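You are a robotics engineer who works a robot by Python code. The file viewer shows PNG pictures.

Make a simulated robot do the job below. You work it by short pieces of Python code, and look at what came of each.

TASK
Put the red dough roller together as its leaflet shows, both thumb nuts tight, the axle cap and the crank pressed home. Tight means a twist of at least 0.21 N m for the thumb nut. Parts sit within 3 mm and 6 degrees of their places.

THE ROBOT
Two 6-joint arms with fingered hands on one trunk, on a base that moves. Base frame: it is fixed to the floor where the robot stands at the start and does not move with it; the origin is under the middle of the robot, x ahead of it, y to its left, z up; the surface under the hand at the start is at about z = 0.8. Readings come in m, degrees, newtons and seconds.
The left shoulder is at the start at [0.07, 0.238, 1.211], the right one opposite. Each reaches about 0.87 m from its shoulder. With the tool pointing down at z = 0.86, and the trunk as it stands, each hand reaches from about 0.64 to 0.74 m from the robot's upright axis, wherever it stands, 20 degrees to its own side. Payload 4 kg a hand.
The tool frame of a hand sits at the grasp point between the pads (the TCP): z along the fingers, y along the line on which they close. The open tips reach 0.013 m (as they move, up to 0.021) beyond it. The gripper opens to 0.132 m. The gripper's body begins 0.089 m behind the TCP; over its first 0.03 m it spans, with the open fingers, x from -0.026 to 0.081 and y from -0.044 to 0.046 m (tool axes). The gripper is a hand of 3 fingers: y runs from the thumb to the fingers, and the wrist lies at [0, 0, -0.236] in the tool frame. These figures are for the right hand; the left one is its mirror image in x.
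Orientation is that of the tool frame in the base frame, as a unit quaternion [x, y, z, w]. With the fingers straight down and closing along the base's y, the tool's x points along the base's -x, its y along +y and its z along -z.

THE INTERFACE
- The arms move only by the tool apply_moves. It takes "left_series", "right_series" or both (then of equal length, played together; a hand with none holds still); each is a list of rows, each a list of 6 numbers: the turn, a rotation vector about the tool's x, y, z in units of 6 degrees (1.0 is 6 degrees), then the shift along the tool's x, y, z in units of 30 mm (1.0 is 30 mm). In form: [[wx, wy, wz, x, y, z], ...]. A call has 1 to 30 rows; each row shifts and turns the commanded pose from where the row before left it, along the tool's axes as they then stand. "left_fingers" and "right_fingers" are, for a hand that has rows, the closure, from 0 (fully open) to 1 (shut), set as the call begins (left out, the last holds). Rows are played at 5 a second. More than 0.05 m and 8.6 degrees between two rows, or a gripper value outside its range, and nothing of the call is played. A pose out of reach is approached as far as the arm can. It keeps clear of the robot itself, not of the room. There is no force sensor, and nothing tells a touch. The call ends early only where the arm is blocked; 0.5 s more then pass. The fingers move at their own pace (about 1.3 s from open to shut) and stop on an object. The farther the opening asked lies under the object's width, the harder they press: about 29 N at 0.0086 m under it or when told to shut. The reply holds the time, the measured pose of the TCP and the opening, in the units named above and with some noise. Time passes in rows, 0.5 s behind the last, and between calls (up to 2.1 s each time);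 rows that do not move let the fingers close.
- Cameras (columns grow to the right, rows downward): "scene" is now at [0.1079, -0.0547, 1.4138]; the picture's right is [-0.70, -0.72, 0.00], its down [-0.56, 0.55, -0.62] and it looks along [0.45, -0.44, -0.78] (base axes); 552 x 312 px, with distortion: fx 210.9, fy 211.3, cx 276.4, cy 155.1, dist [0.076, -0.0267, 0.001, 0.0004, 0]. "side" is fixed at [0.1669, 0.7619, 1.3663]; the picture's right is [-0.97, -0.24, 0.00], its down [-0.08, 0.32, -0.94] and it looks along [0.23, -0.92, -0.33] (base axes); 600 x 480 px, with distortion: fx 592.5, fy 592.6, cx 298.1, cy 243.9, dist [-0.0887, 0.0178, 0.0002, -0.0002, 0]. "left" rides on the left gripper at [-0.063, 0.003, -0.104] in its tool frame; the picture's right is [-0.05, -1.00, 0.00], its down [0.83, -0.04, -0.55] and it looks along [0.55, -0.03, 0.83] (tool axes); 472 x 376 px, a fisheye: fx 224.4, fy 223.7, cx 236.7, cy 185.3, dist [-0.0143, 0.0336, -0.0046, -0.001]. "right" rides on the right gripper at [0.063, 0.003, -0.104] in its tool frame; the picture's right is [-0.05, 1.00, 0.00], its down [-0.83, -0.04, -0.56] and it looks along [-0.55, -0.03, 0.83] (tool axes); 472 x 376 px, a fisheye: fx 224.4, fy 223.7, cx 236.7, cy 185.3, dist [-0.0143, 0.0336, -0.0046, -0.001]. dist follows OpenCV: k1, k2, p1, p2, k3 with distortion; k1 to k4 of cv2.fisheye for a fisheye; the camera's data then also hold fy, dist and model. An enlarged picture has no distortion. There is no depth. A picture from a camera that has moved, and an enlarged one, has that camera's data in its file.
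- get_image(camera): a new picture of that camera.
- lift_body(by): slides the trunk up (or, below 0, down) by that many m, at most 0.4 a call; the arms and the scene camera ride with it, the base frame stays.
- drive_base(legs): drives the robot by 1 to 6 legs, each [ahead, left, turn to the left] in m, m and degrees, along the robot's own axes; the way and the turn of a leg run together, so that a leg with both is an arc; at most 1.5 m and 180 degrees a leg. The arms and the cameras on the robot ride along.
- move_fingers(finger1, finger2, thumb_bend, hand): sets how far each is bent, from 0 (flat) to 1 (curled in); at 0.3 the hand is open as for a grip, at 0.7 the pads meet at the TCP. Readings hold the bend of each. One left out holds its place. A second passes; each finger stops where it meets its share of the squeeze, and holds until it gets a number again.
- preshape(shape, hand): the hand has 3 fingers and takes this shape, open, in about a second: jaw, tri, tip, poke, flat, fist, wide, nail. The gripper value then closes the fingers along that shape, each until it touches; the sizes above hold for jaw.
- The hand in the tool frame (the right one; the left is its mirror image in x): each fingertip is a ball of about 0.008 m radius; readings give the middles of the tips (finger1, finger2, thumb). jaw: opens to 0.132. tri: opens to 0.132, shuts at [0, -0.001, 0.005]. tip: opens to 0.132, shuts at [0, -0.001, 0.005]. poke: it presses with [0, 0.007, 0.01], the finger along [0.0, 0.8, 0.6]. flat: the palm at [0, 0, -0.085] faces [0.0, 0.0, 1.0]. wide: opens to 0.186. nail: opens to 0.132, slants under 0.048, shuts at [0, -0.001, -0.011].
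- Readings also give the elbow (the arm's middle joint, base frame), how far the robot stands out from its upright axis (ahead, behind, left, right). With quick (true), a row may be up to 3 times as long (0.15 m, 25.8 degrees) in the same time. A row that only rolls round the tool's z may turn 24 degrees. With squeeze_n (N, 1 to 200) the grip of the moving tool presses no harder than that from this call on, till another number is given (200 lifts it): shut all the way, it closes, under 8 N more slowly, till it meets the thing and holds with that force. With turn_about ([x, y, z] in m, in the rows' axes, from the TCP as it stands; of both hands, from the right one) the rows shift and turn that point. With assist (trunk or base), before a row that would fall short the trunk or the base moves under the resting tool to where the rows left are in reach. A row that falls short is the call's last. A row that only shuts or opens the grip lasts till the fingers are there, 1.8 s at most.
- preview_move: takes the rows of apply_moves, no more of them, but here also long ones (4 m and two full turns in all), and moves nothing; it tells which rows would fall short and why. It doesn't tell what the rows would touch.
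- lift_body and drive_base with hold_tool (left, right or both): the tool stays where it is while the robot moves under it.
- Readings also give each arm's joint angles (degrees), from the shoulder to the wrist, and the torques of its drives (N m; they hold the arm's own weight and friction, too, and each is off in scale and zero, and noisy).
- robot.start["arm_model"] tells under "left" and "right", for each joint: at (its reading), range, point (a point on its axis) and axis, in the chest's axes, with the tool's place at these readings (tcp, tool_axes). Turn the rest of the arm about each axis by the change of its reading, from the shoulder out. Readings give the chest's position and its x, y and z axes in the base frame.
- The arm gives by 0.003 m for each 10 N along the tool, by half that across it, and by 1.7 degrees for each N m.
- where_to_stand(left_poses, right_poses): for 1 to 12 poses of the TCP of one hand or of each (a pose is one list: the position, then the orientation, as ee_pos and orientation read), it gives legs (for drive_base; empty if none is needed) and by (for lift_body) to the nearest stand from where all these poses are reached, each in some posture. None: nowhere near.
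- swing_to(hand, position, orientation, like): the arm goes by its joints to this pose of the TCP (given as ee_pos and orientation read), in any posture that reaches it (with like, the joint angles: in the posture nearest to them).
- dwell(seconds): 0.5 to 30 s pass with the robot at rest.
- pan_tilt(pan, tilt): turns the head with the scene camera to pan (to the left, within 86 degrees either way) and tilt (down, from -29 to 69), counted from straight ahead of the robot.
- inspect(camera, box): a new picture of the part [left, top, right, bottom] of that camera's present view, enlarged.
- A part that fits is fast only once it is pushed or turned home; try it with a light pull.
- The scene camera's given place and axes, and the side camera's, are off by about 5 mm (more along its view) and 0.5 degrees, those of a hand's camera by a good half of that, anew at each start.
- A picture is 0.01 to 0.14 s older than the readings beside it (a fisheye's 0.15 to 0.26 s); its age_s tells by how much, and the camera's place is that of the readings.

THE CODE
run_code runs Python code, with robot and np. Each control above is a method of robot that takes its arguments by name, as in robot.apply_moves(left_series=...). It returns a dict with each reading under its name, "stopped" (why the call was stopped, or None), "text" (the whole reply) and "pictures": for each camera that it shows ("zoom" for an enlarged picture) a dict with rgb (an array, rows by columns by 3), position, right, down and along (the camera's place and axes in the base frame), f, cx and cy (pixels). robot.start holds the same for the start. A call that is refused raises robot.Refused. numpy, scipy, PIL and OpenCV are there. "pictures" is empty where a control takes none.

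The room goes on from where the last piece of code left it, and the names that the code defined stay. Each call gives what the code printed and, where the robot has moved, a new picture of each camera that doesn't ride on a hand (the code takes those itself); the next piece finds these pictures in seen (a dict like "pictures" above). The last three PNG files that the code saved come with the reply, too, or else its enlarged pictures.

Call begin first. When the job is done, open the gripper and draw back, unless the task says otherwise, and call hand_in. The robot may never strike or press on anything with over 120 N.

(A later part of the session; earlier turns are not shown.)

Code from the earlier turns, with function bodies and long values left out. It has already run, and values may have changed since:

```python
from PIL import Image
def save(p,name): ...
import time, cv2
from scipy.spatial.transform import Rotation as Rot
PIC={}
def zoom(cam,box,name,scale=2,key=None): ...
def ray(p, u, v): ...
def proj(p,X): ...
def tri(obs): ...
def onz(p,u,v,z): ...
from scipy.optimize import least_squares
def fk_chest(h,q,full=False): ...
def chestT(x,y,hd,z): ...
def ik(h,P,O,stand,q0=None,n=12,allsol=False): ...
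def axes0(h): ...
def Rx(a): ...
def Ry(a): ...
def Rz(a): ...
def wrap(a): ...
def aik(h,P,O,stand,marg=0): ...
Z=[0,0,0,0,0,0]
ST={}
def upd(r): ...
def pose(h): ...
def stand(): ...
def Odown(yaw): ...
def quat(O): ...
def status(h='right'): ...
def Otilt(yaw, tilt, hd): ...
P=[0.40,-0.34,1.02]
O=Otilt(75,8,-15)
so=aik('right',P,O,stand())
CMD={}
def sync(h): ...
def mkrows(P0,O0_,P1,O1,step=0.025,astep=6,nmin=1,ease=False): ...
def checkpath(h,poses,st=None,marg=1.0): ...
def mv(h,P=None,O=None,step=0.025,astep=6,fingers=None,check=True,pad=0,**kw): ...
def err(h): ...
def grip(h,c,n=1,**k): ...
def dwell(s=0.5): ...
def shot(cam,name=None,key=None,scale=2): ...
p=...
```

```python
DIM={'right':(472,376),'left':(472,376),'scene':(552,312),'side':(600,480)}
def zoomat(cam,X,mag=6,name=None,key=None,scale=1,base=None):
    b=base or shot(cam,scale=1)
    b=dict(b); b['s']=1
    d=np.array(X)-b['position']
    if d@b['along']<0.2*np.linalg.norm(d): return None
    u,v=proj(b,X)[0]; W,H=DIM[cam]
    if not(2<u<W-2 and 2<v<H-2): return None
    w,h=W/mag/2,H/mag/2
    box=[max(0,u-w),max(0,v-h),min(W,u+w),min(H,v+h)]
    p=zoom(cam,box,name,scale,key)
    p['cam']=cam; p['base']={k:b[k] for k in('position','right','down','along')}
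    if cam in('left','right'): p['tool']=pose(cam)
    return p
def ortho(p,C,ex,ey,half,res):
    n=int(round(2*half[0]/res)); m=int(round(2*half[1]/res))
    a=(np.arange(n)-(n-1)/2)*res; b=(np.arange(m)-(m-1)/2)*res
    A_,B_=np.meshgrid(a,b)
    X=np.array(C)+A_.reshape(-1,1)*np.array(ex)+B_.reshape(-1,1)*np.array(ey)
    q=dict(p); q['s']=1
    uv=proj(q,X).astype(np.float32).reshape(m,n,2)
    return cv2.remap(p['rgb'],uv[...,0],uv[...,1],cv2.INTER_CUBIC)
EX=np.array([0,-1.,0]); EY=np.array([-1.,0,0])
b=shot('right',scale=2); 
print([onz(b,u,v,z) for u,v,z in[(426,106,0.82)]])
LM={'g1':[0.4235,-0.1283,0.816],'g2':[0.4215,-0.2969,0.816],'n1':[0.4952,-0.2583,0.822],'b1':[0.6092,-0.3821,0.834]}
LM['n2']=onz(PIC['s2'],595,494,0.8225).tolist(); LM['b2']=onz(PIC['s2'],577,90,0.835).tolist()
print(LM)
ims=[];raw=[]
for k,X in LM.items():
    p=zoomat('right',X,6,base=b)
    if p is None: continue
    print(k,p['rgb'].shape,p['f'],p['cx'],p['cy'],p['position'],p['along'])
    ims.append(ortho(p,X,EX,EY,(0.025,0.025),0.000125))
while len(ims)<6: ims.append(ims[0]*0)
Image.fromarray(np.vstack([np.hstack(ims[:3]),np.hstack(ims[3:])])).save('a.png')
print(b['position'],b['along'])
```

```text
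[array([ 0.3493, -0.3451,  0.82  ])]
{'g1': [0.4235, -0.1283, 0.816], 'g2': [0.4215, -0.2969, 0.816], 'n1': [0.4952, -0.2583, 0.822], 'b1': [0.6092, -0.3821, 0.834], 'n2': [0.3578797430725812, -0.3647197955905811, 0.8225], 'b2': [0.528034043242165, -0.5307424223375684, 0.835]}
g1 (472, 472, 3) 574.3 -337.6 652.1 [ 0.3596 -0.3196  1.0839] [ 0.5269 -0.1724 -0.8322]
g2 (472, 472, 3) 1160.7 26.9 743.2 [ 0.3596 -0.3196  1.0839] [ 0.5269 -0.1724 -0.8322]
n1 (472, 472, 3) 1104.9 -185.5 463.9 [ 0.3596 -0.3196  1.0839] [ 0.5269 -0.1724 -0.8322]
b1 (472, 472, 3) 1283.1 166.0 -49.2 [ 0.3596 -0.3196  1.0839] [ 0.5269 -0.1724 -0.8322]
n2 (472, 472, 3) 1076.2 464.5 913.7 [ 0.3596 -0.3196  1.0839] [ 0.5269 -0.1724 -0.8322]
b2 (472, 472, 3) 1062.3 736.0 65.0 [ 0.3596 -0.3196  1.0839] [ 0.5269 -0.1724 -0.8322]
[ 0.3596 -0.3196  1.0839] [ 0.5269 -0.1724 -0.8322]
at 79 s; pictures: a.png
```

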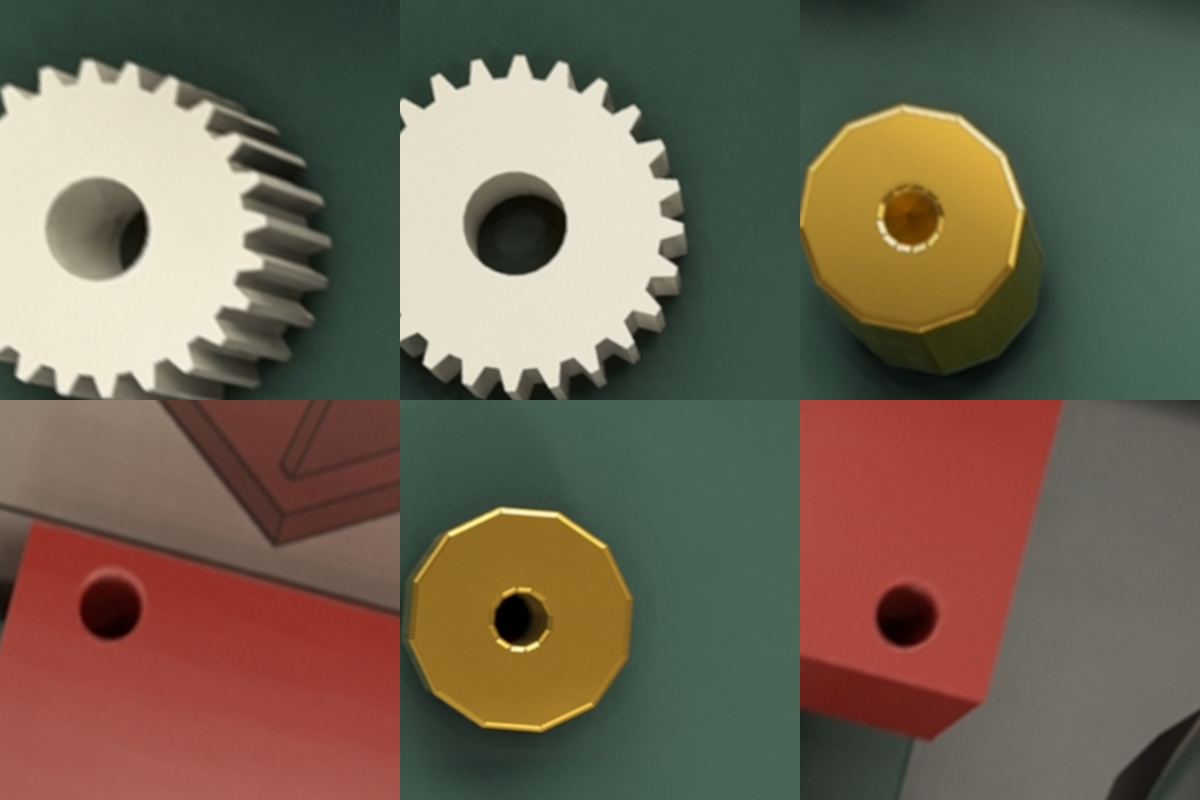

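```python
off=np.array([-0.003,0.011,0])
LM={k:np.array(v)+off for k,v in LM.items()}
LM['n2']=np.array([0.3549,-0.3547,0.8225])
VIEWS=[]
def calview():
    dwell(0.5)
    b=shot('right',scale=1); v={'base':b,'tool':pose('right'),'z':{},'q':ST['right_joint angles']}
    for k,X in LM.items():
        p=zoomat('right',X,5,base=b)
        if p is not None: v['z'][k]=p
    VIEWS.append(v)
poses=[([0.42,-0.34,0.98],Odown(75)),([0.44,-0.30,0.96],Otilt(30,10,0)),([0.44,-0.36,0.96],Otilt(0,5,0)),([0.46,-0.30,0.96],Otilt(75,25,-10)),([0.40,-0.30,0.94],Otilt(75,20,90)),([0.42,-0.36,0.94],Otilt(110,20,-90)),
([0.44,-0.28,0.96],Odown(165)),([0.46,-0.26,0.96],Otilt(165,22,90)),([0.46,-0.34,0.97],Otilt(165,20,-90)),([0.45,-0.32,0.96],Otilt(210,10,0)),([0.46,-0.32,0.97],Otilt(255,5,0)),([0.47,-0.32,0.95],Otilt(255,22,0)),([0.44,-0.32,0.96],Otilt(290,10,60)),([0.42,-0.32,0.96],Odown(200)),([0.42,-0.32,0.96],Odown(120))]
for P,O in poses:
    try:
        e=mv('right',P,O,astep=8); calview(); print(e,list(VIEWS[-1]['z']),ST['right_joint angles'])
    except RuntimeError as ex: print('skip',ex)
```

```text
(array([-0.8,  0.2, -0.8]), array([-0.11,  0.01,  0.18])) ['g1', 'g2', 'n1', 'b1', 'n2', 'b2'] [1.4, 22.8, 0.0, 106.1, 23.7, -106.1, -68.7]
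(array([-0.6, -1.4,  0.5]), array([ 0.16,  0.38, -0.22])) ['g2', 'n1', 'b1', 'n2', 'b2'] [-2.7, 14.7, 0.0, 108.4, 14.5, -95.2, -25.4]
(array([ 1. , -0.8,  0.7]), array([-0.23,  0.06, -0.25])) ['g2', 'n1', 'b1', 'n2', 'b2'] [0.6, 25.4, 0.0, 102.0, 25.2, -96.4, 5.1]
(array([-0.1,  1.1, -1.4]), array([-0.24,  0.29, -0.13])) ['g2', 'n1', 'b1', 'b2'] [-9.6, 11.4, 0.0, 112.6, 5.2, -78.6, -70.4]
(array([ 1.1, -0.1,  1.8]), array([ 0.07, -0.17, -0.2 ])) ['g1', 'g2', 'n1', 'b1', 'n2', 'b2'] [-3.7, 28.6, 0.0, 99.0, 48.7, -92.2, -69.4]
(array([-0.8,  0.3,  0.1]), array([ 0.34,  0.04, -0.01])) ['g1', 'g2', 'n1', 'b1', 'n2', 'b2'] [0.3, 8.4, 0.0, 100.5, -11.5, -100.5, -112.3]
(array([0.3, 0. , 0.6]), array([ 0.34,  0.12, -0.11])) ['g1', 'g2', 'n1', 'b1', 'n2'] [4.9, 8.9, 0.0, 101.6, 9.4, -106.3, -163.0]
(array([ 0.7, -1.6,  0.3]), array([-0.03,  0.14,  0.05])) ['g1', 'g2', 'n1', 'b1'] [8.2, 19.2, 0.0, 91.7, 41.6, -98.9, -160.8]
(array([1.5, 0.3, 0.7]), array([ 0.1 , -0.16,  0.09])) ['g1', 'g2', 'n1', 'b1', 'n2', 'b2'] [8.4, 4.3, 0.0, 97.1, -16.1, -104.5, -169.8]
skip ('unreach', 0, array([ 0.4586, -0.3371,  0.9686]))
skip ('unreach', 0, array([ 0.46  , -0.3383,  0.97  ]))
skip ('unreach', 0, array([ 0.4608, -0.3383,  0.9683]))
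skip ('unreach', 0, array([ 0.4587, -0.3387,  0.9694]))
skip ('unreach', 0, array([ 0.4533, -0.3367,  0.9683]))
(array([-0.1,  1.5, -0.8]), array([ 0.  ,  0.  , -0.34])) ['g1', 'g2', 'n1', 'b1', 'n2', 'b2'] [1.2, 17.6, 0.0, 104.0, 18.2, -104.6, -115.5]
at 100 s; pictures: scene, side, 208_zoom.png, 209_zoom.png, 210_zoom.png
```

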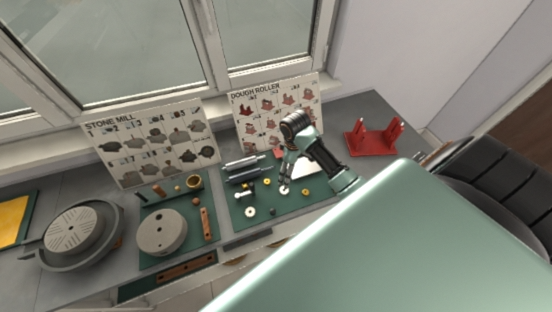

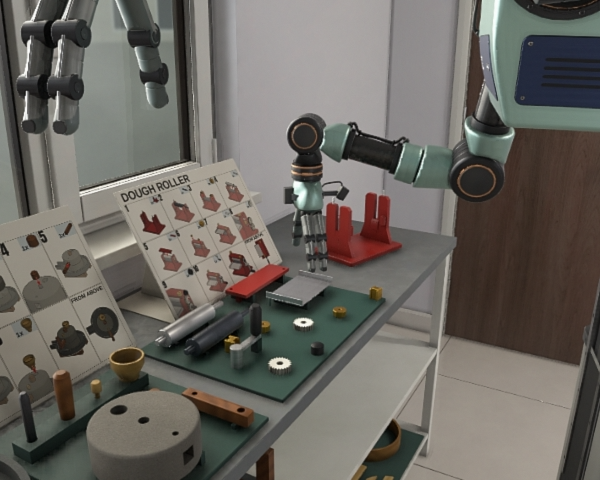

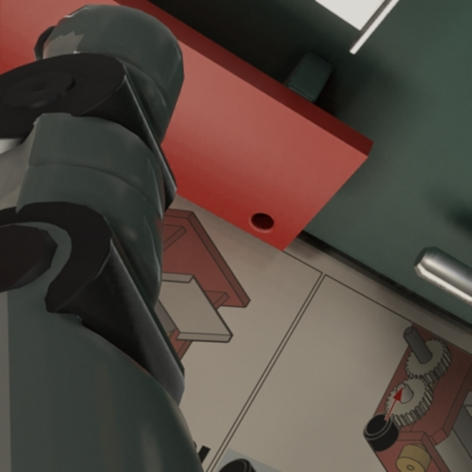

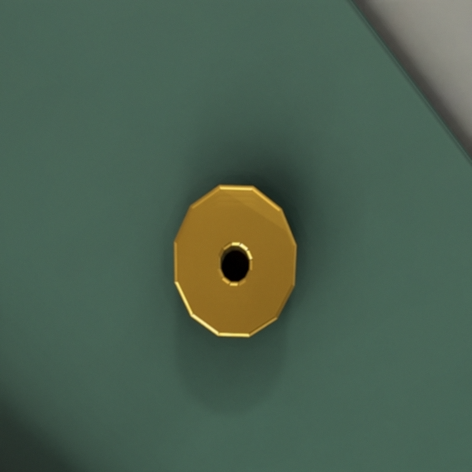

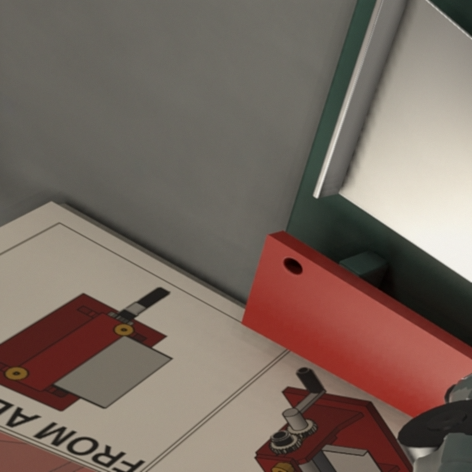

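```python
poses=[([0.44,-0.32,0.96],Odown(20)),([0.44,-0.32,0.96],Otilt(-40,10,60)),([0.45,-0.32,0.97],Otilt(-75,5,0)),([0.46,-0.32,0.97],Otilt(-105,5,0)),([0.46,-0.32,0.95],Otilt(-105,22,0)),([0.44,-0.30,0.96],Otilt(-150,10,0)),([0.44,-0.30,0.96],Otilt(-90,18,-90)),([0.44,-0.28,0.95],Otilt(-15,20,90))]
for P,O in poses:
    try:
        e=mv('right',P,O,astep=8); calview(); print(e,list(VIEWS[-1]['z']),ST['right_joint angles'])
    except RuntimeError as ex: print('skip',ex)
def findcircle(img,rs,res,search=None):
    g=cv2.GaussianBlur(img.astype(np.float32),(0,0),1.0)
    gx=cv2.Sobel(g,cv2.CV_32F,1,0); gy=cv2.Sobel(g,cv2.CV_32F,0,1)
    H,W=g.shape[:2]; best=None
    th=np.linspace(0,2*np.pi,48,endpoint=False)
    for r in rs:
        rp=r/res; acc=np.zeros((H,W),np.float32)
        for t in th:
            d=np.linalg.norm(gx*np.cos(t)+gy*np.sin(t),axis=2)
            d=np.sqrt(d)
            M=np.float32([[1,0,-rp*np.cos(t)],[0,1,-rp*np.sin(t)]])
            acc+=cv2.warpAffine(d,M,(W,H))
        if search:
            yy,xx=np.mgrid[:H,:W]; acc[np.hypot(xx-(W-1)/2,yy-(H-1)/2)>search/res]=0
        j,i=np.unravel_index(acc.argmax(),acc.shape)
        if 0<i<W-1 and 0<j<H-1:
            dx=0.5*(acc[j,i-1]-acc[j,i+1])/(acc[j,i-1]-2*acc[j,i]+acc[j,i+1]-1e-9); dy=0.5*(acc[j-1,i]-acc[j+1,i])/(acc[j-1,i]-2*acc[j,i]+acc[j+1,i]-1e-9)
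        else: dx=dy=0
        if best is None or acc[j,i]>best[0]: best=(acc[j,i],i+dx,j+dy,r)
    return best[0]/48,best[1],best[2],best[3]
RAD={'g':[0.0062,0.0064,0.0066],'n':[0.0036,0.0038,0.004],'b':[0.0037,0.0039,0.0041]}
def detect():
    OBS=[];rowsim=[]
    res=0.0002
    for vi,v in enumerate(VIEWS):
        col=[]
        for k,X in LM.items():
            im=np.zeros((140,140,3),np.uint8)
            if k in v['z']:
                p=v['z'][k]; im=ortho(p,X,EX,EY,(0.014,0.014),res)
                s,i,j,r=findcircle(im,RAD[k[0]],res,0.008)
                Xf=X+(i-69.5)*res*EX+(j-69.5)*res*EY
                OBS.append((vi,k,proj(dict(p,s=1),Xf)[0],s,r))
                cv2.circle(im,(int(i*16),int(j*16)),int(r/res*16),(0,255,255),1,cv2.LINE_AA,4)
                cv2.putText(im,'%d %s %.0f'%(vi,k,s),(2,12),0,0.45,(255,0,255),1)
            col.append(im)
        rowsim.append(np.vstack(col))
    return OBS,rowsim
OBS,cols=detect()
Image.fromarray(np.hstack(cols[:9])).save('a.png'); Image.fromarray(np.hstack(cols[9:])).save('b.png')
```

```text
(array([0.6, 0. , 1.5]), array([ 0.12, -0.23,  0.04])) ['g2', 'n1', 'b1', 'n2', 'b2'] [4.7, 16.4, 0.0, 100.1, 17.0, -104.2, -17.1]
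(array([0. , 0.1, 0.6]), array([ 0.04, -0.06, -0.11])) ['g1', 'g2', 'n1', 'b1', 'n2', 'b2'] [0.6, 24.5, 0.0, 101.8, 33.2, -95.3, 46.2]
(array([ 1.1, -1.2,  0.4]), array([-0.13, -0.22,  0.07])) ['g1', 'g2', 'n1', 'n2', 'b2'] [3.1, 17.6, 0.0, 103.6, 17.9, -100.9, 79.0]
(array([ 2.5, -1. , -0.7]), array([-0.  ,  0.49, -0.3 ])) ['g1', 'g2', 'n1', 'n2', 'b2'] [5.4, 16.8, 0.0, 101.1, 17.1, -101.2, 108.3]
(array([ 0.2, -0.9, -0.1]), array([0.14, 0.11, 0.04])) ['g1', 'g2', 'n1', 'b1', 'n2', 'b2'] [-8.5, 19.9, 0.0, 108.7, 17.7, -77.3, 111.5]
(array([ 0. , -1.2,  0.2]), array([ 0.03, -0.07, -0.23])) ['g1', 'g2', 'n1', 'b1', 'n2'] [-2.8, 14.7, 0.0, 108.5, 14.4, -94.9, 154.8]
(array([ 1.8, -1. , -0.6]), array([-0.3 ,  0.17,  0.32])) ['g1', 'g2', 'n1', 'n2', 'b2'] [4.7, -2.1, 0.0, 100.2, -20.9, -103.9, 84.7]
(array([ 1. , -1. ,  1.1]), array([ 0.27, -0.16,  0.2 ])) ['g1', 'g2', 'n1', 'b1', 'n2', 'b2'] [4.1, 22.4, 0.0, 94.2, 43.0, -96.7, 19.2]
at 120 s; pictures: scene, side, a.png, b.png
```

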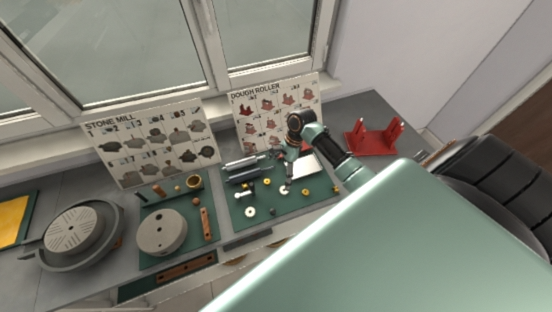

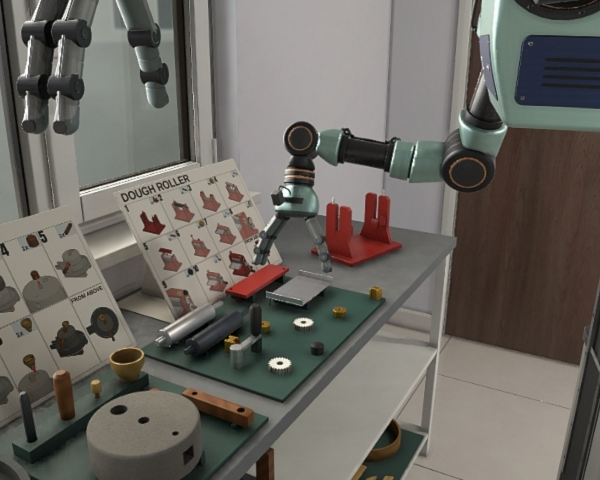

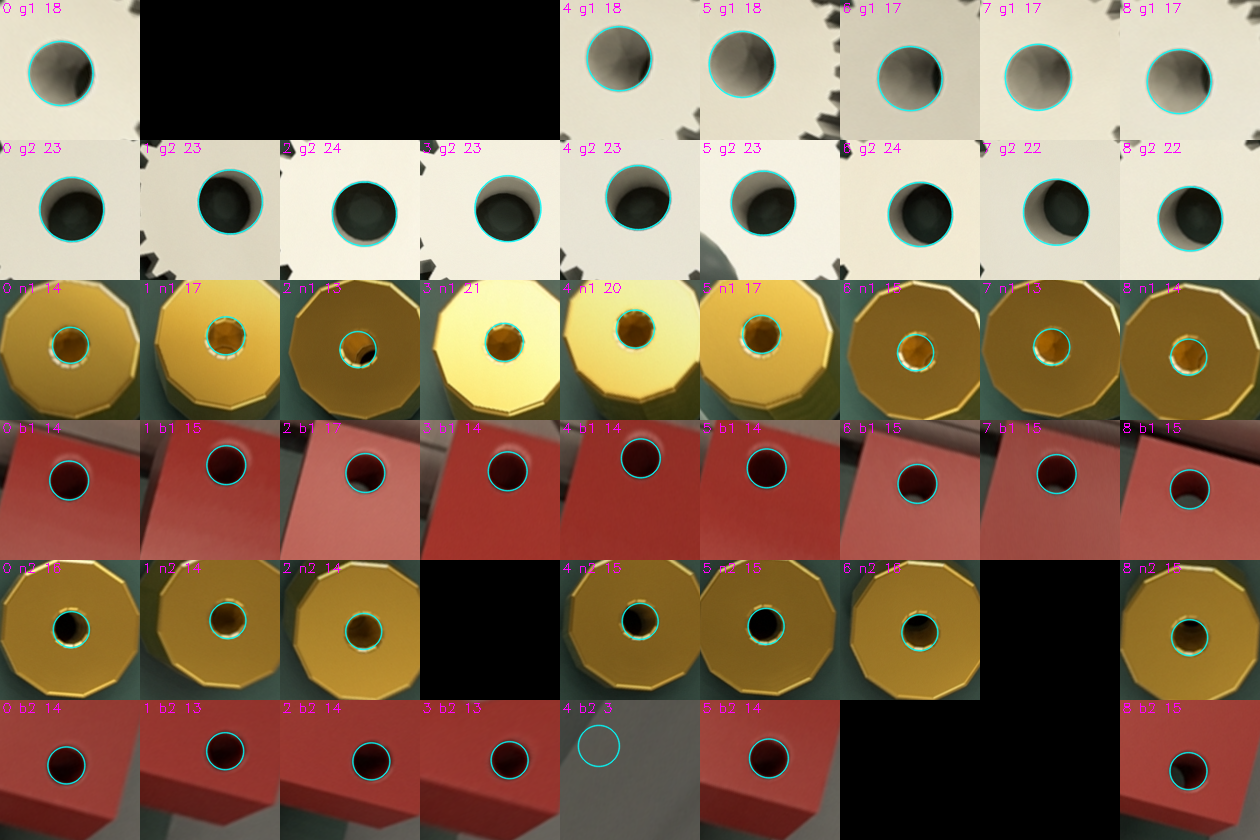

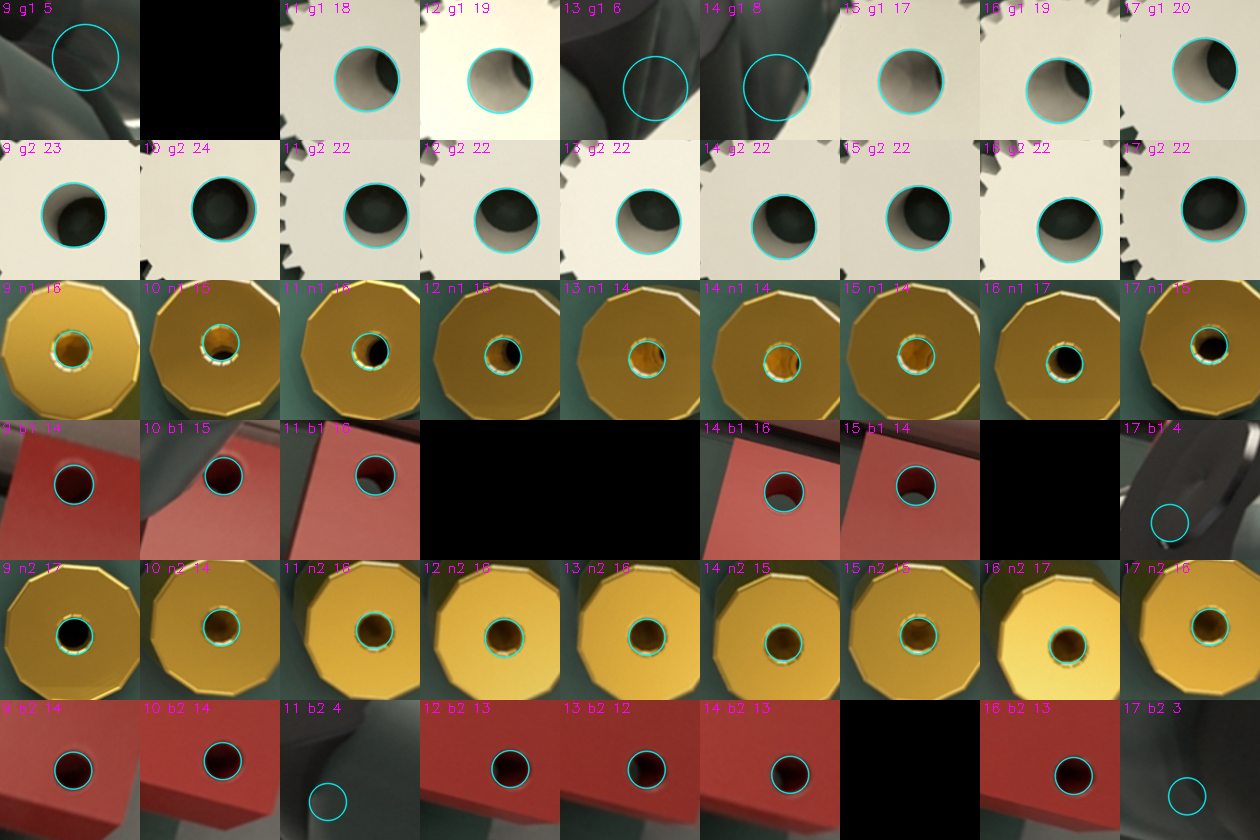

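```python
def camR(p): 
    R=np.stack([p['right'],p['down'],p['along']],1); u,s,vt=np.linalg.svd(R); return u@vt
good=[o for o in OBS if o[3]>11]
keys=list(LM)
def corr(p,x,base=None):
    b=base or p.get('base',p); Rb=camR(b)
    dR=Rb@Rot.from_rotvec(x[:3]).as_matrix()@Rb.T
    q=dict(p); q['position']=np.array(b['position'])+Rb@x[3:6]
    for k in('right','down','along'): q[k]=dR@np.array(p[k])
    return q
def resid(x):
    out=[]
    for vi,k,uv,s,r in good:
        p=corr(VIEWS[vi]['z'][k],x[:6]); X=x[6+3*keys.index(k):9+3*keys.index(k)]
        o,d=ray(p,*uv); e=(X-o)-d*((X-o)@d)
        out.append(e*1000)
    return np.concatenate(out)
x0=np.r_[np.zeros(6),np.concatenate([LM[k] for k in keys])]
sol=least_squares(resid,x0,x_scale=1e-3)
print('rms mm',np.sqrt(np.mean(sol.fun**2)*1.5),np.degrees(sol.x[:3]),sol.x[3:6]*1000)
for i,k in enumerate(keys): print(k,sol.x[6+3*i:9+3*i])
E=sol.fun.reshape(-1,3)
for vi in range(len(VIEWS)):
    idx=[i for i,o in enumerate(good) if o[0]==vi]
    b=VIEWS[vi]['base']; Pm,Om=VIEWS[vi]['tool']
    print(vi,E[idx].mean(0).round(2),E[idx].std(0).round(2),(Om.T@(b['position']-Pm)*1000).round(1),np.degrees(Rot.from_matrix(Om.T@camR(b)).as_rotvec()).round(2))
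```

```text
rms mm 0.6028714957557004 [-0.1642 -0.5502  0.2376] [ 1.0791 -2.0537  2.1095]
g1 [ 0.4211 -0.1228  0.8207]
g2 [ 0.4184 -0.2887  0.8201]
n1 [ 0.4912 -0.2511  0.8261]
b1 [ 0.6034 -0.3729  0.8375]
n2 [ 0.3556 -0.3555  0.8244]
b2 [ 0.5227 -0.5186  0.8371]
0 [ 0.88 -0.39  0.39] [0.27 0.28 0.24] [  62.8    4.1 -104.7] [-25.78 -27.29  90.07]
1 [-0.88 -0.13 -0.13] [0.23 0.35 0.13] [  59.5    4.6 -103.7] [-25.86 -27.27  89.95]
2 [ 0.14  0.18 -0.17] [0.12 0.31 0.22] [  62.9    2.9 -105.4] [-25.75 -27.32  90.07]
3 [ 0.25  0.55 -0.03] [0.21 0.14 0.12] [  61.2    1.8 -105.4] [-25.89 -27.42  90.03]
4 [ 0.07 -0.06 -0.07] [0.18 0.18 0.08] [  62.1    3.  -105.2] [-25.7  -27.19  90.07]
5 [-0.79 -0.49 -0.57] [0.22 0.22 0.33] [  61.9    2.8 -105. ] [-25.81 -27.31  89.94]
6 [0.01 0.45 0.21] [0.23 0.16 0.18] [  62.9    2.5 -104.1] [-25.69 -27.29  89.95]
7 [-0.41 -0.57 -0.3 ] [0.16 0.12 0.17] [  61.     1.2 -104.6] [-25.98 -27.11  90.06]
8 [-0.56 -0.23 -0.07] [0.19 0.1  0.18] [  63.4    2.  -104.1] [-26.01 -27.24  90.05]
9 [1.29 0.51 0.43] [0.33 0.29 0.3 ] [  64.4    1.7 -104.9] [-25.97 -27.41  90.08]
10 [ 0.19 -0.38  0.16] [0.21 0.2  0.22] [  63.2    4.6 -105.3] [-25.86 -27.5   90.  ]
11 [-0.04  1.04 -0.01] [0.24 0.27 0.33] [  61.     4.5 -104.8] [-25.84 -27.24  89.98]
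12 [-0.25 -0.34  0.03] [0.29 0.08 0.11] [  64.3    2.7 -104.6] [-25.9  -27.32  90.11]
13 [-0.63  0.43  0.35] [0.1  0.51 0.05] [  62.6    3.3 -104.3] [-25.84 -27.25  90.  ]
14 [ 0.28 -0.16  0.02] [0.23 0.07 0.14] [  63.5    3.  -104.4] [-25.87 -27.36  89.93]
15 [-0.43 -0.25  0.02] [0.24 0.14 0.14] [  62.6    1.6 -103.5] [-25.87 -27.27  89.93]
16 [ 0.85  0.14 -0.22] [0.2  0.11 0.19] [  61.2    3.2 -106. ] [-25.87 -27.27  90.07]
17 [-0.04 -0.   -0.  ] [0.15 0.28 0.11] [  62.7    3.  -103.3] [-25.97 -27.35  90.08]
at 120 s; pictures: none, as the robot has not moved
```

```python
nv=len(VIEWS)
def resid2(x):
    out=[]
    for vi,k,uv,s,r in good:
        p=corr(VIEWS[vi]['z'][k],x[:6]); X=x[6+3*keys.index(k):9+3*keys.index(k)]
        w=x[24+6*vi:30+6*vi]
        o,d=ray(p,*uv); o=o+w[:3]; d=d+np.cross(w[3:],d)
        out.append(((X-o)-d*((X-o)@d))*1000/0.12)
    W=x[24:].reshape(-1,6)
    out.append((W[:,:3]*1000/0.8).ravel()); out.append((np.degrees(W[:,3:])/0.08).ravel())
    return np.concatenate(out)
sol2=least_squares(resid2,np.r_[sol.x,np.zeros(6*nv)],x_scale=1e-3)
print(np.sqrt(np.mean(sol2.fun[:3*len(good)]**2)*1.5)*0.12,np.degrees(sol2.x[:3]),sol2.x[3:6]*1000)
J=sol2.jac; cov=np.linalg.inv(J.T@J); print('sd',np.degrees(np.sqrt(np.diag(cov))[:3]),np.sqrt(np.diag(cov))[3:9]*1000)
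for i,k in enumerate(keys): print(k,sol2.x[6+3*i:9+3*i])
W=sol2.x[24:].reshape(-1,6)
cmds=[[0.42,-0.34,0.98],[0.44,-0.30,0.96],[0.44,-0.36,0.96],[0.46,-0.30,0.96],[0.40,-0.30,0.94],[0.42,-0.36,0.94],[0.44,-0.28,0.96],[0.46,-0.26,0.96],[0.46,-0.34,0.97],[0.42,-0.32,0.96]]+[p[0] for p in poses]
TC=np.mean([v['tool'][1].T@(v['base']['position']-v['tool'][0]) for v in VIEWS],0)
RC=Rot.from_matrix([v['tool'][1].T@camR(v['base']) for v in VIEWS]).mean().as_matrix()
print(TC)
D=[]
for vi,v in enumerate(VIEWS):
    Oc=camR(v['base'])@RC.T; Pc=v['base']['position']-Oc@TC
    Pt=Pc+W[vi,:3]+np.cross(W[vi,3:],-Oc@TC)
    D.append(np.r_[Pc-Pt,v['tool'][0]-Pt,cmds[vi]-Pt]*1000)
    print(vi,D[-1].round(1),np.degrees(W[vi,3:]).round(2))
print(np.std(D,0).round(2),np.mean(D,0).round(2))
```

```text
0.10255657846083897 [-0.0421 -0.3987  0.1602] [ 0.5353 -1.0156  2.5241]
sd [0.0291 0.0692 0.1067] [0.2545 0.5292 0.8595 0.4771 1.4137 1.7336]
g1 [ 0.4207 -0.1243  0.8223]
g2 [ 0.4184 -0.289   0.8225]
n1 [ 0.4905 -0.2516  0.8283]
b1 [ 0.6022 -0.3721  0.8392]
n2 [ 0.3566 -0.3552  0.8271]
b2 [ 0.5225 -0.5166  0.8392]
[ 0.0624  0.0029 -0.1046]
0 [-1.   0.4 -0.3 -0.8 -0.7 -0.4  0.  -0.9  0.4] [ 0.   -0.05 -0.02]
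1 [ 1.1 -0.2 -0.1 -2.1  1.4  0.4  0.1  0.8  1.1] [-0.08 -0.07 -0.08]
2 [-0.6 -0.4  0.7 -0.4 -1.   0.  -1.   0.1 -0.9] [0.04 0.08 0.  ]
3 [-0.3 -0.5 -0.1 -0.9  1.  -1.3 -0.8  0.2  0.3] [0.   0.01 0.08]
4 [-0.4 -0.1  0.5 -0.4  0.   0.1 -1.8  0.2 -1.6] [-0.02 -0.02  0.02]
5 [ 0.4  0.4  0.7 -0.2  0.2  0.3  0.1 -0.2  0.4] [-0.05  0.02  0.04]
6 [ 0.1 -0.  -0.6 -0.3  0.8  0.1 -0.6  0.9 -0.6] [ 0.02  0.05 -0.02]
7 [ 1.   0.5  0.3 -0.6 -0.3  0.  -1.   1.3 -0.4] [-0.08  0.01  0.01]
8 [ 0.6  0.2 -0.   0.2  1.3  0.1 -1.4  1.1 -0.3] [-0.03  0.04 -0.02]
9 [-1.6 -0.4 -0.1 -0.6  1.6 -0.5 -0.9 -0.   0.4] [ 0.01 -0.05  0.07]
10 [ 0.2  0.4 -0.  -0.9 -0.6 -0.9 -1.2  0.3  0.4] [-0.03 -0.12  0.1 ]
11 [-0.  -1.3  0.4 -0.4  0.8  0.6 -0.8  0.6 -0. ] [ 0.05  0.1  -0.12]
12 [ 0.4  0.4  0.2 -1.2 -0.3  0.  -0.5  1.2  0. ] [ 0.05 -0.03  0.06]
13 [ 0.7 -0.6 -1.   0.5 -0.1 -0.6 -1.5  0.8 -0.2] [ 0.03 -0.02 -0.04]
14 [-0.5 -0.  -0.2 -1.5  0.3 -0.4 -1.2  1.2 -0.2] [ 0.02  0.04 -0.04]
15 [ 0.4  0.4 -0.5 -0.9 -0.1  0.5 -0.8  1.   0.1] [-0.03  0.03 -0.04]
16 [-0.9  0.2  0.1  0.2  0.  -1.2 -1.5  1.2 -0.3] [-0.03  0.02  0.03]
17 [ 0.3  0.4 -0.1  0.2 -0.1  0.9 -0.7  1.  -0.6] [ 0.11 -0.01 -0.  ]
[0.7  0.46 0.41 0.64 0.75 0.6  0.54 0.59 0.58] [-0.   -0.02 -0.   -0.55  0.23 -0.13 -0.85  0.59 -0.11]
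at 120 s; pictures: none, as the robot has not moved
```

```python
for v,c in zip(VIEWS,cmds): v['cmd']=np.array(c)
for i,k in enumerate(keys): LM[k]=0.5*(sol.x+sol2.x[:24])[6+3*i:9+3*i]
poses=[([0.40,-0.36,0.92],Odown(40)),([0.40,-0.36,0.885],Odown(75)),([0.42,-0.34,0.89],Otilt(75,35,-15)),([0.38,-0.33,0.89],Otilt(75,30,60)),([0.38,-0.40,0.90],Otilt(130,15,60)),([0.40,-0.48,0.93],Otilt(150,25,75)),([0.50,-0.45,1.0],Otilt(120,25,0)),([0.56,-0.35,1.02],Otilt(75,25,-10)),([0.50,-0.2,1.0],Otilt(40,20,30)),([0.46,-0.17,0.96],Otilt(-15,10,30)),([0.44,-0.32,0.96],Otilt(-15,10,0)),([0.38,-0.32,0.89],Odown(-15)),([0.38,-0.33,0.89],Otilt(-60,15,100)),([0.38,-0.33,0.89],Otilt(-100,15,-100)),([0.40,-0.34,0.96],Odown(-20))]
for P,O in poses:
    try:
        e=mv('right',P,O,astep=8); calview(); VIEWS[-1]['cmd']=np.array(P); print(e,list(VIEWS[-1]['z']))
    except RuntimeError as ex: print('skip',ex)
OBS,cols=detect()
Image.fromarray(np.hstack(cols[18:26])).save('a.png'); Image.fromarray(np.hstack(cols[26:])).save('b.png')
```

```text
(array([ 0.9,  0.1, -1.2]), array([-0.01,  0.26, -0.05])) ['g2', 'n1', 'b1', 'n2', 'b2']
(array([ 2.3, -0.6, -0.4]), array([-0.04, -0.34,  0.18])) ['g1', 'g2', 'n1', 'b1', 'n2', 'b2']
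(array([ 0.8, -0.6,  0.6]), array([-0.08, -0.1 , -0.09])) ['g2', 'n1', 'b1', 'n2', 'b2']
(array([ 0.1, -1. ,  0.3]), array([ 0.19, -0.2 ,  0.21])) ['g1', 'g2', 'n1', 'b1', 'n2', 'b2']
(array([ 2. , -0.6,  0.5]), array([-0.09, -0.02, -0.14])) ['g1', 'g2', 'n1', 'b1', 'n2', 'b2']
(array([ 0. , -0.4, -2.4]), array([0.12, 0.19, 0.16])) ['g1', 'g2', 'n1', 'b1', 'n2', 'b2']
(array([-0.3, -1. , -2.1]), array([ 0.18, -0.18, -0.04])) ['g1', 'g2', 'n1', 'b1', 'n2', 'b2']
(array([-0.3,  0.4,  0.3]), array([-0.08, -0.07,  0.04])) ['b1', 'b2']
(array([ 0.4, -0.7,  1.2]), array([-0.01,  0.08,  0.05])) ['g1', 'g2', 'n1', 'b1', 'n2', 'b2']
(array([0. , 0.5, 0.8]), array([-0.18, -0.08,  0.06])) ['g1', 'g2', 'n1', 'b1', 'n2', 'b2']
(array([-0.1, -0.9,  0.1]), array([-0.07,  0.11, -0.09])) ['g2', 'n1', 'b1', 'n2', 'b2']
(array([-0.9, -1.8,  0.3]), array([-0.3 ,  0.2 ,  0.05])) ['g2', 'n1', 'b1', 'n2', 'b2']
(array([ 0.5, -1. ,  2.6]), array([ 0.01, -0.03, -0.31])) ['g1', 'g2', 'n2']
(array([ 0.3, -0.1, -0.3]), array([0.02, 0.09, 0.15])) ['g1', 'g2', 'n1', 'n2']
(array([-1.2, -0.1,  1. ]), array([ 0.09,  0.07, -0.04])) ['g2', 'n1', 'b1', 'n2', 'b2']
at 155 s; pictures: scene, side, a.png, b.png
```

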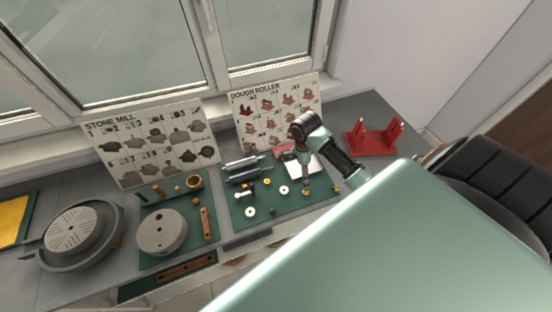

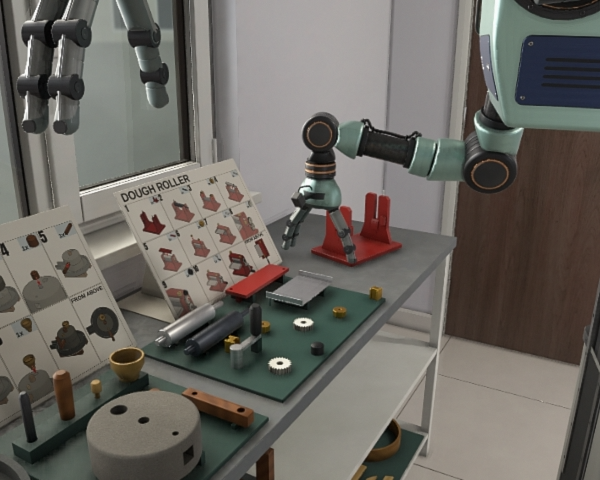

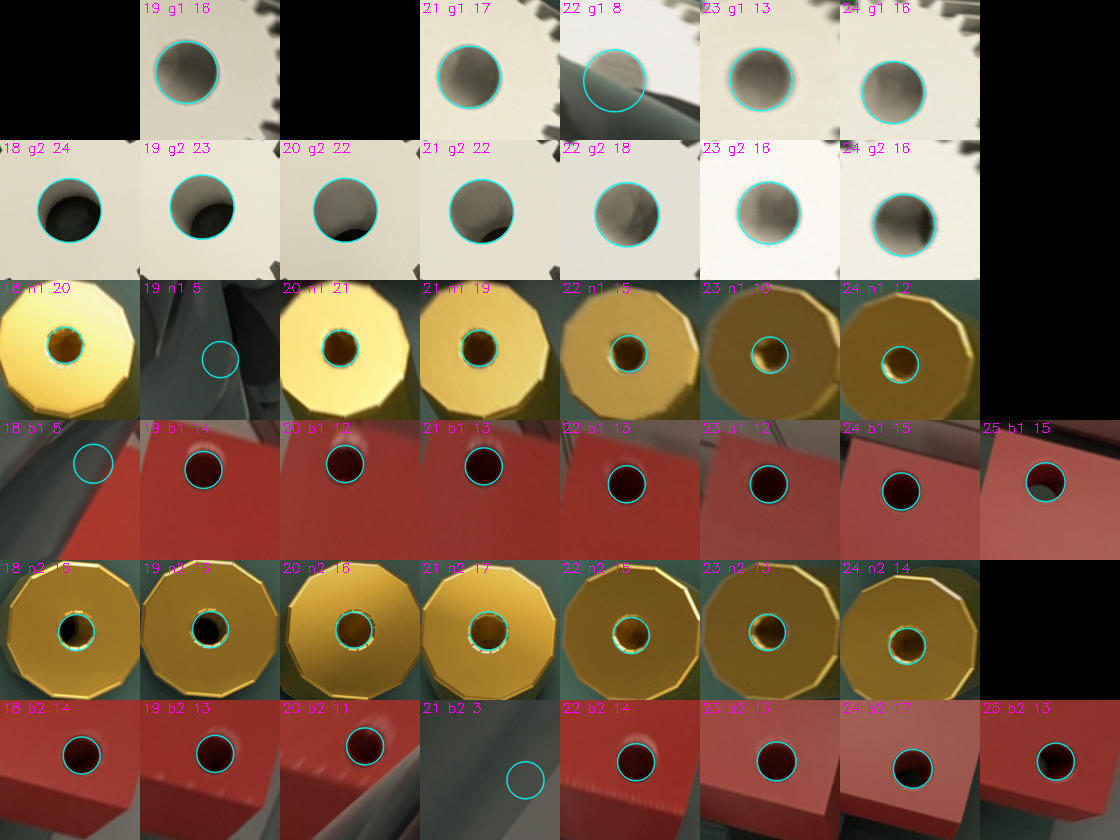

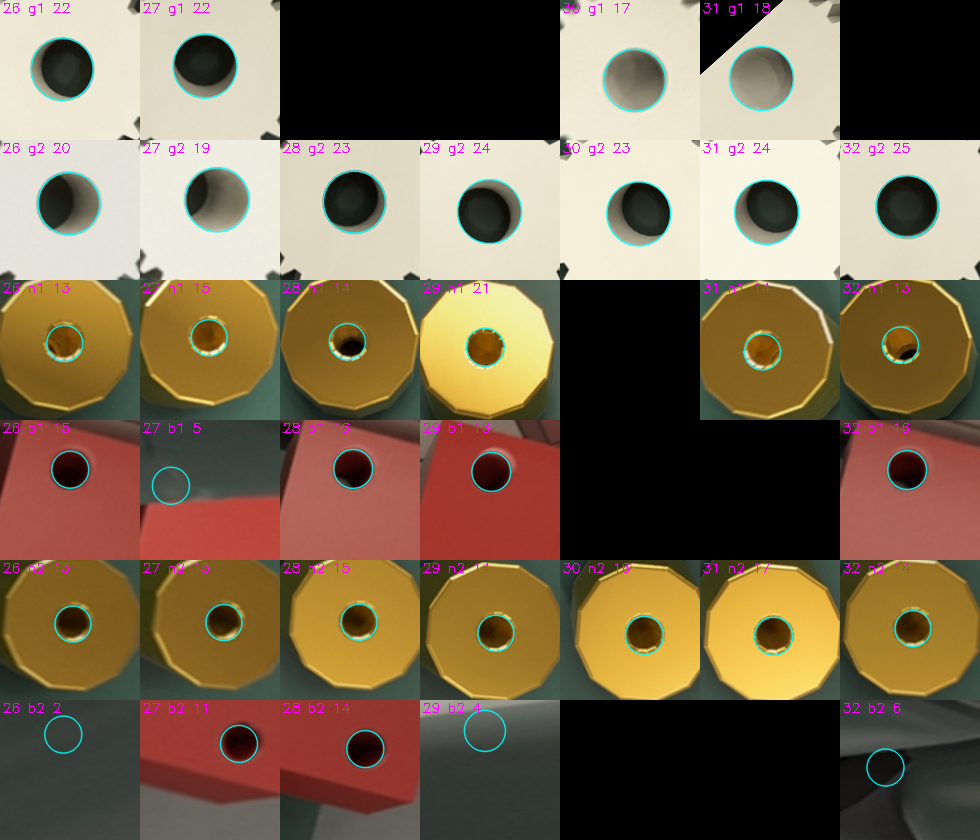

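```python
good=[o for o in OBS if o[3]>11.5]; nv=len(VIEWS)
TC=np.mean([v['tool'][1].T@(v['base']['position']-v['tool'][0]) for v in VIEWS],0)
RC=Rot.from_matrix([v['tool'][1].T@camR(v['base']) for v in VIEWS]).mean().as_matrix()
print(TC,RC)
TC=np.array([0.0627,0.003,-0.1044])
FP=[]
for v in VIEWS:
    Oc=camR(v['base'])@RC.T; Pc=v['base']['position']-Oc@TC
    FP.append((Pc,Oc,v['tool'][0],v['tool'][1],v['cmd']))
coff=np.mean([0.5*(f[0]+f[2])-f[4] for f in FP],0); print('cmd off',coff)
# rays in camera frame
RY=[]
for vi,k,uv,s,r in good:
    p=VIEWS[vi]['z'][k]; o,d=ray(p,*uv); RY.append(camR(p['base']).T@d)
RY=np.array(RY); VI=np.array([o[0] for o in good]); KI=np.array([keys.index(o[1]) for o in good])
SG=np.array([{'g':0.08,'n':0.2,'b':0.15}[o[1][0]] for o in good])*1e-3/np.array([np.linalg.norm(LM[o[1]]-VIEWS[o[0]]['base']['position']) for o in good])
PP=np.array([(f[0]+f[2]+f[4]+coff)/3 for f in FP]); OO=np.array([f[1] for f in FP])
def resid3(x):
    W=x[24:].reshape(-1,6); X=x[6:24].reshape(-1,3)[KI]
    O=Rot.from_rotvec(W[:,3:]).as_matrix()@OO; P=PP+W[:,:3]
    Rc=O@RC@Rot.from_rotvec(x[:3]).as_matrix(); C=P+O@(TC+x[3:6])
    d=np.einsum('nij,nj->ni',Rc[VI],RY); e=X-C[VI]; e/=np.linalg.norm(e,axis=1)[:,None]
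    return np.r_[((e-d)/SG[:,None]).ravel(),(W[:,:3]/0.0004).ravel(),(np.degrees(W[:,3:])/0.07).ravel()]
s3=least_squares(resid3,np.r_[np.zeros(6),sol.x[6:],np.zeros(6*nv)],x_scale=1e-3,loss='soft_l1',f_scale=2)
n=3*len(good)
print('chi',np.sqrt(np.mean(s3.fun[:n]**2)*1.5),np.std(s3.fun[n:n+3*nv]),np.std(s3.fun[n+3*nv:]))
cov=np.linalg.inv(s3.jac.T@s3.jac); sd=np.sqrt(np.diag(cov))
print(np.degrees(s3.x[:3]),np.degrees(sd[:3]),s3.x[3:6]*1000,sd[3:9]*1000)
for i,k in enumerate(keys): print(k,s3.x[6+3*i:9+3*i])
W=s3.x[24:].reshape(-1,6)
print('sd cam,tcp,cmd',[np.std(np.array([f[j] for f in FP])-PP-W[:,:3],0)*1000 for j in(0,2,4)])
print(np.degrees(np.std([Rot.from_matrix(f[3]@(Rot.from_rotvec(w[3:]).as_matrix()@f[1]).T).as_rotvec() for f,w in zip(FP,W)],0)),np.degrees(W[:,3:].std(0)))
```

```text
[ 0.0623  0.0031 -0.1045] [[-0.0519 -0.8308 -0.5541]
 [ 0.9987 -0.043  -0.0291]
 [ 0.0004 -0.5549  0.8319]]
cmd off [ 0.0005 -0.0005  0.0001]
chi 0.6466723846490273 0.791857453496088 0.5570099255234179
[ 0.0045 -0.4272  0.1963] [0.0231 0.0361 0.0441] [-0.2915  0.5087  2.335 ] [0.1448 0.1326 0.3206 0.1993 0.2629 0.3966]
g1 [ 0.4205 -0.1222  0.82  ]
g2 [ 0.4181 -0.2887  0.8201]
n1 [ 0.491  -0.2509  0.8256]
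b1 [ 0.6038 -0.3729  0.8369]
n2 [ 0.3556 -0.3554  0.8252]
b2 [ 0.5231 -0.5188  0.8369]
sd cam,tcp,cmd [array([0.6533, 0.5719, 0.4476]), array([0.5949, 0.6145, 0.612 ]), array([0.6477, 0.5216, 0.7007])]
[0.0794 0.0731 0.068 ] [0.0289 0.037  0.0485]
at 155 s; pictures: none, as the robot has not moved
```

```python
HE={'right':dict(TC=TC.copy(),RC=RC.copy(),T=TC+s3.x[3:6],R=RC@Rot.from_rotvec(s3.x[:3]).as_matrix())}
for i,k in enumerate(keys): LM[k]=s3.x[6+3*i:9+3*i].copy()
FIX={'side':np.zeros(6),'scene':np.zeros(6)}
def fused(cam,b):
    he=HE[cam]; Oc=camR(b)@he['RC'].T; Pc=np.array(b['position'])-Oc@he['TC']; Pm,Om=pose(cam)
    O=Rot.from_rotvec(0.3*Rot.from_matrix(Om@Oc.T).as_rotvec()).as_matrix()@Oc
    return (Pc+Pm)/2,O
def setcam(p,b,C,R):
    dR=R@camR(b).T; q=dict(p); q['position']=np.array(C)
    for k in('right','down','along'): q[k]=dR@np.array(p[k])
    return q
def saveim(p,name,scale=None):
    s=scale or p.get('s',1); a=p['rgb'] if isinstance(p,dict) else p
    Image.fromarray(a).resize((int(a.shape[1]*s),int(a.shape[0]*s)),Image.LANCZOS).save(name)
def shot(cam,name=None,key=None,scale=2):
    raw=dict(robot.get_image(camera=cam)['pictures'][cam]); raw['s']=scale
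    if cam in HE:
        P,O=fused(cam,raw); p=setcam(raw,raw,P+O@HE[cam]['T'],O@HE[cam]['R']); p['tool']=(P,O)
    elif cam in FIX: p=corr(raw,FIX[cam],raw)
    else: p=dict(raw); p['tool']=pose(cam)
    p['raw']={k:raw[k] for k in('position','right','down','along')}; p['cam']=cam
    if name: saveim(p,name)
    if key: PIC[key]=p
    return p
def zoombox(b,box,name=None,key=None,scale=2):
    z=dict(robot.inspect(camera=b['cam'],box=[int(round(x)) for x in box])['pictures']['zoom'])
    p=setcam(z,b['raw'],b['position'],camR(b)); p['s']=scale; p['cam']=b['cam']; p['tool']=b.get('tool'); p['b']=b
    if name: saveim(p,name)
    if key: PIC[key]=p
    return p
def zat(b,X,mag=4,name=None,key=None,scale=2):
    d=np.array(X)-b['position']
    if d@b['along']<0.1*np.linalg.norm(d): return None
    u,v=proj(dict(b,s=1),X)[0]; W,H=DIM[b['cam']]
    if not(2<u<W-2 and 2<v<H-2): return None
    w,h=W/mag/2,H/mag/2
    return zoombox(b,[max(0,u-w),max(0,v-h),min(W,u+w),min(H,v+h)],name,key,scale)
def gridortho(p,C,ex,ey,half,res,gs=0.01,lab=2):
    im=ortho(p,C,ex,ey,half,res).copy(); m,n=im.shape[:2]; ov=im.copy()
    for i in range(-int(half[0]/gs),int(half[0]/gs)+1):
        x=(n-1)/2+i*gs/res; cv2.line(ov,(int(round(x)),0),(int(round(x)),m),(0,255,255) if i else (255,255,0),1)
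        if i%lab==0: cv2.putText(im,'%g'%round(i*gs*1000,1),(int(x)+2,12),0,0.4,(255,0,255),1,cv2.LINE_AA)
    for j in range(-int(half[1]/gs),int(half[1]/gs)+1):
        y=(m-1)/2+j*gs/res; cv2.line(ov,(0,int(round(y))),(n,int(round(y))),(0,255,255) if j else (255,255,0),1)
        if j%lab==0: cv2.putText(im,'%g'%round(j*gs*1000,1),(2,int(y)-2),0,0.4,(255,0,255),1,cv2.LINE_AA)
    return cv2.addWeighted(im,0.72,ov,0.28,0)
def hv(a): return np.array([np.cos(np.radians(a)),np.sin(np.radians(a)),0])
UP=np.array([0,0,1.])
d=LM['b2']-LM['b1']; print(np.linalg.norm(d),np.degrees(np.arctan2(d[1],d[0])))
print(mv('right',[0.49,-0.19,0.97],Otilt(-15,8,0),astep=8)); dwell()
b=shot('right','a.png','m1')
zat(b,[0.56,-0.2,0.83],2,'b.png','m1z')
zat(b,[0.524,-0.16,0.83],5,'c.png','m1s')
```

```text
0.16677403942958055 -118.93985303157307
(array([ 1.3, -0.7,  0. ]), array([-0.06,  0.16,  0.18]))
at 157 s; pictures: scene, side, a.png, b.png, c.png
```

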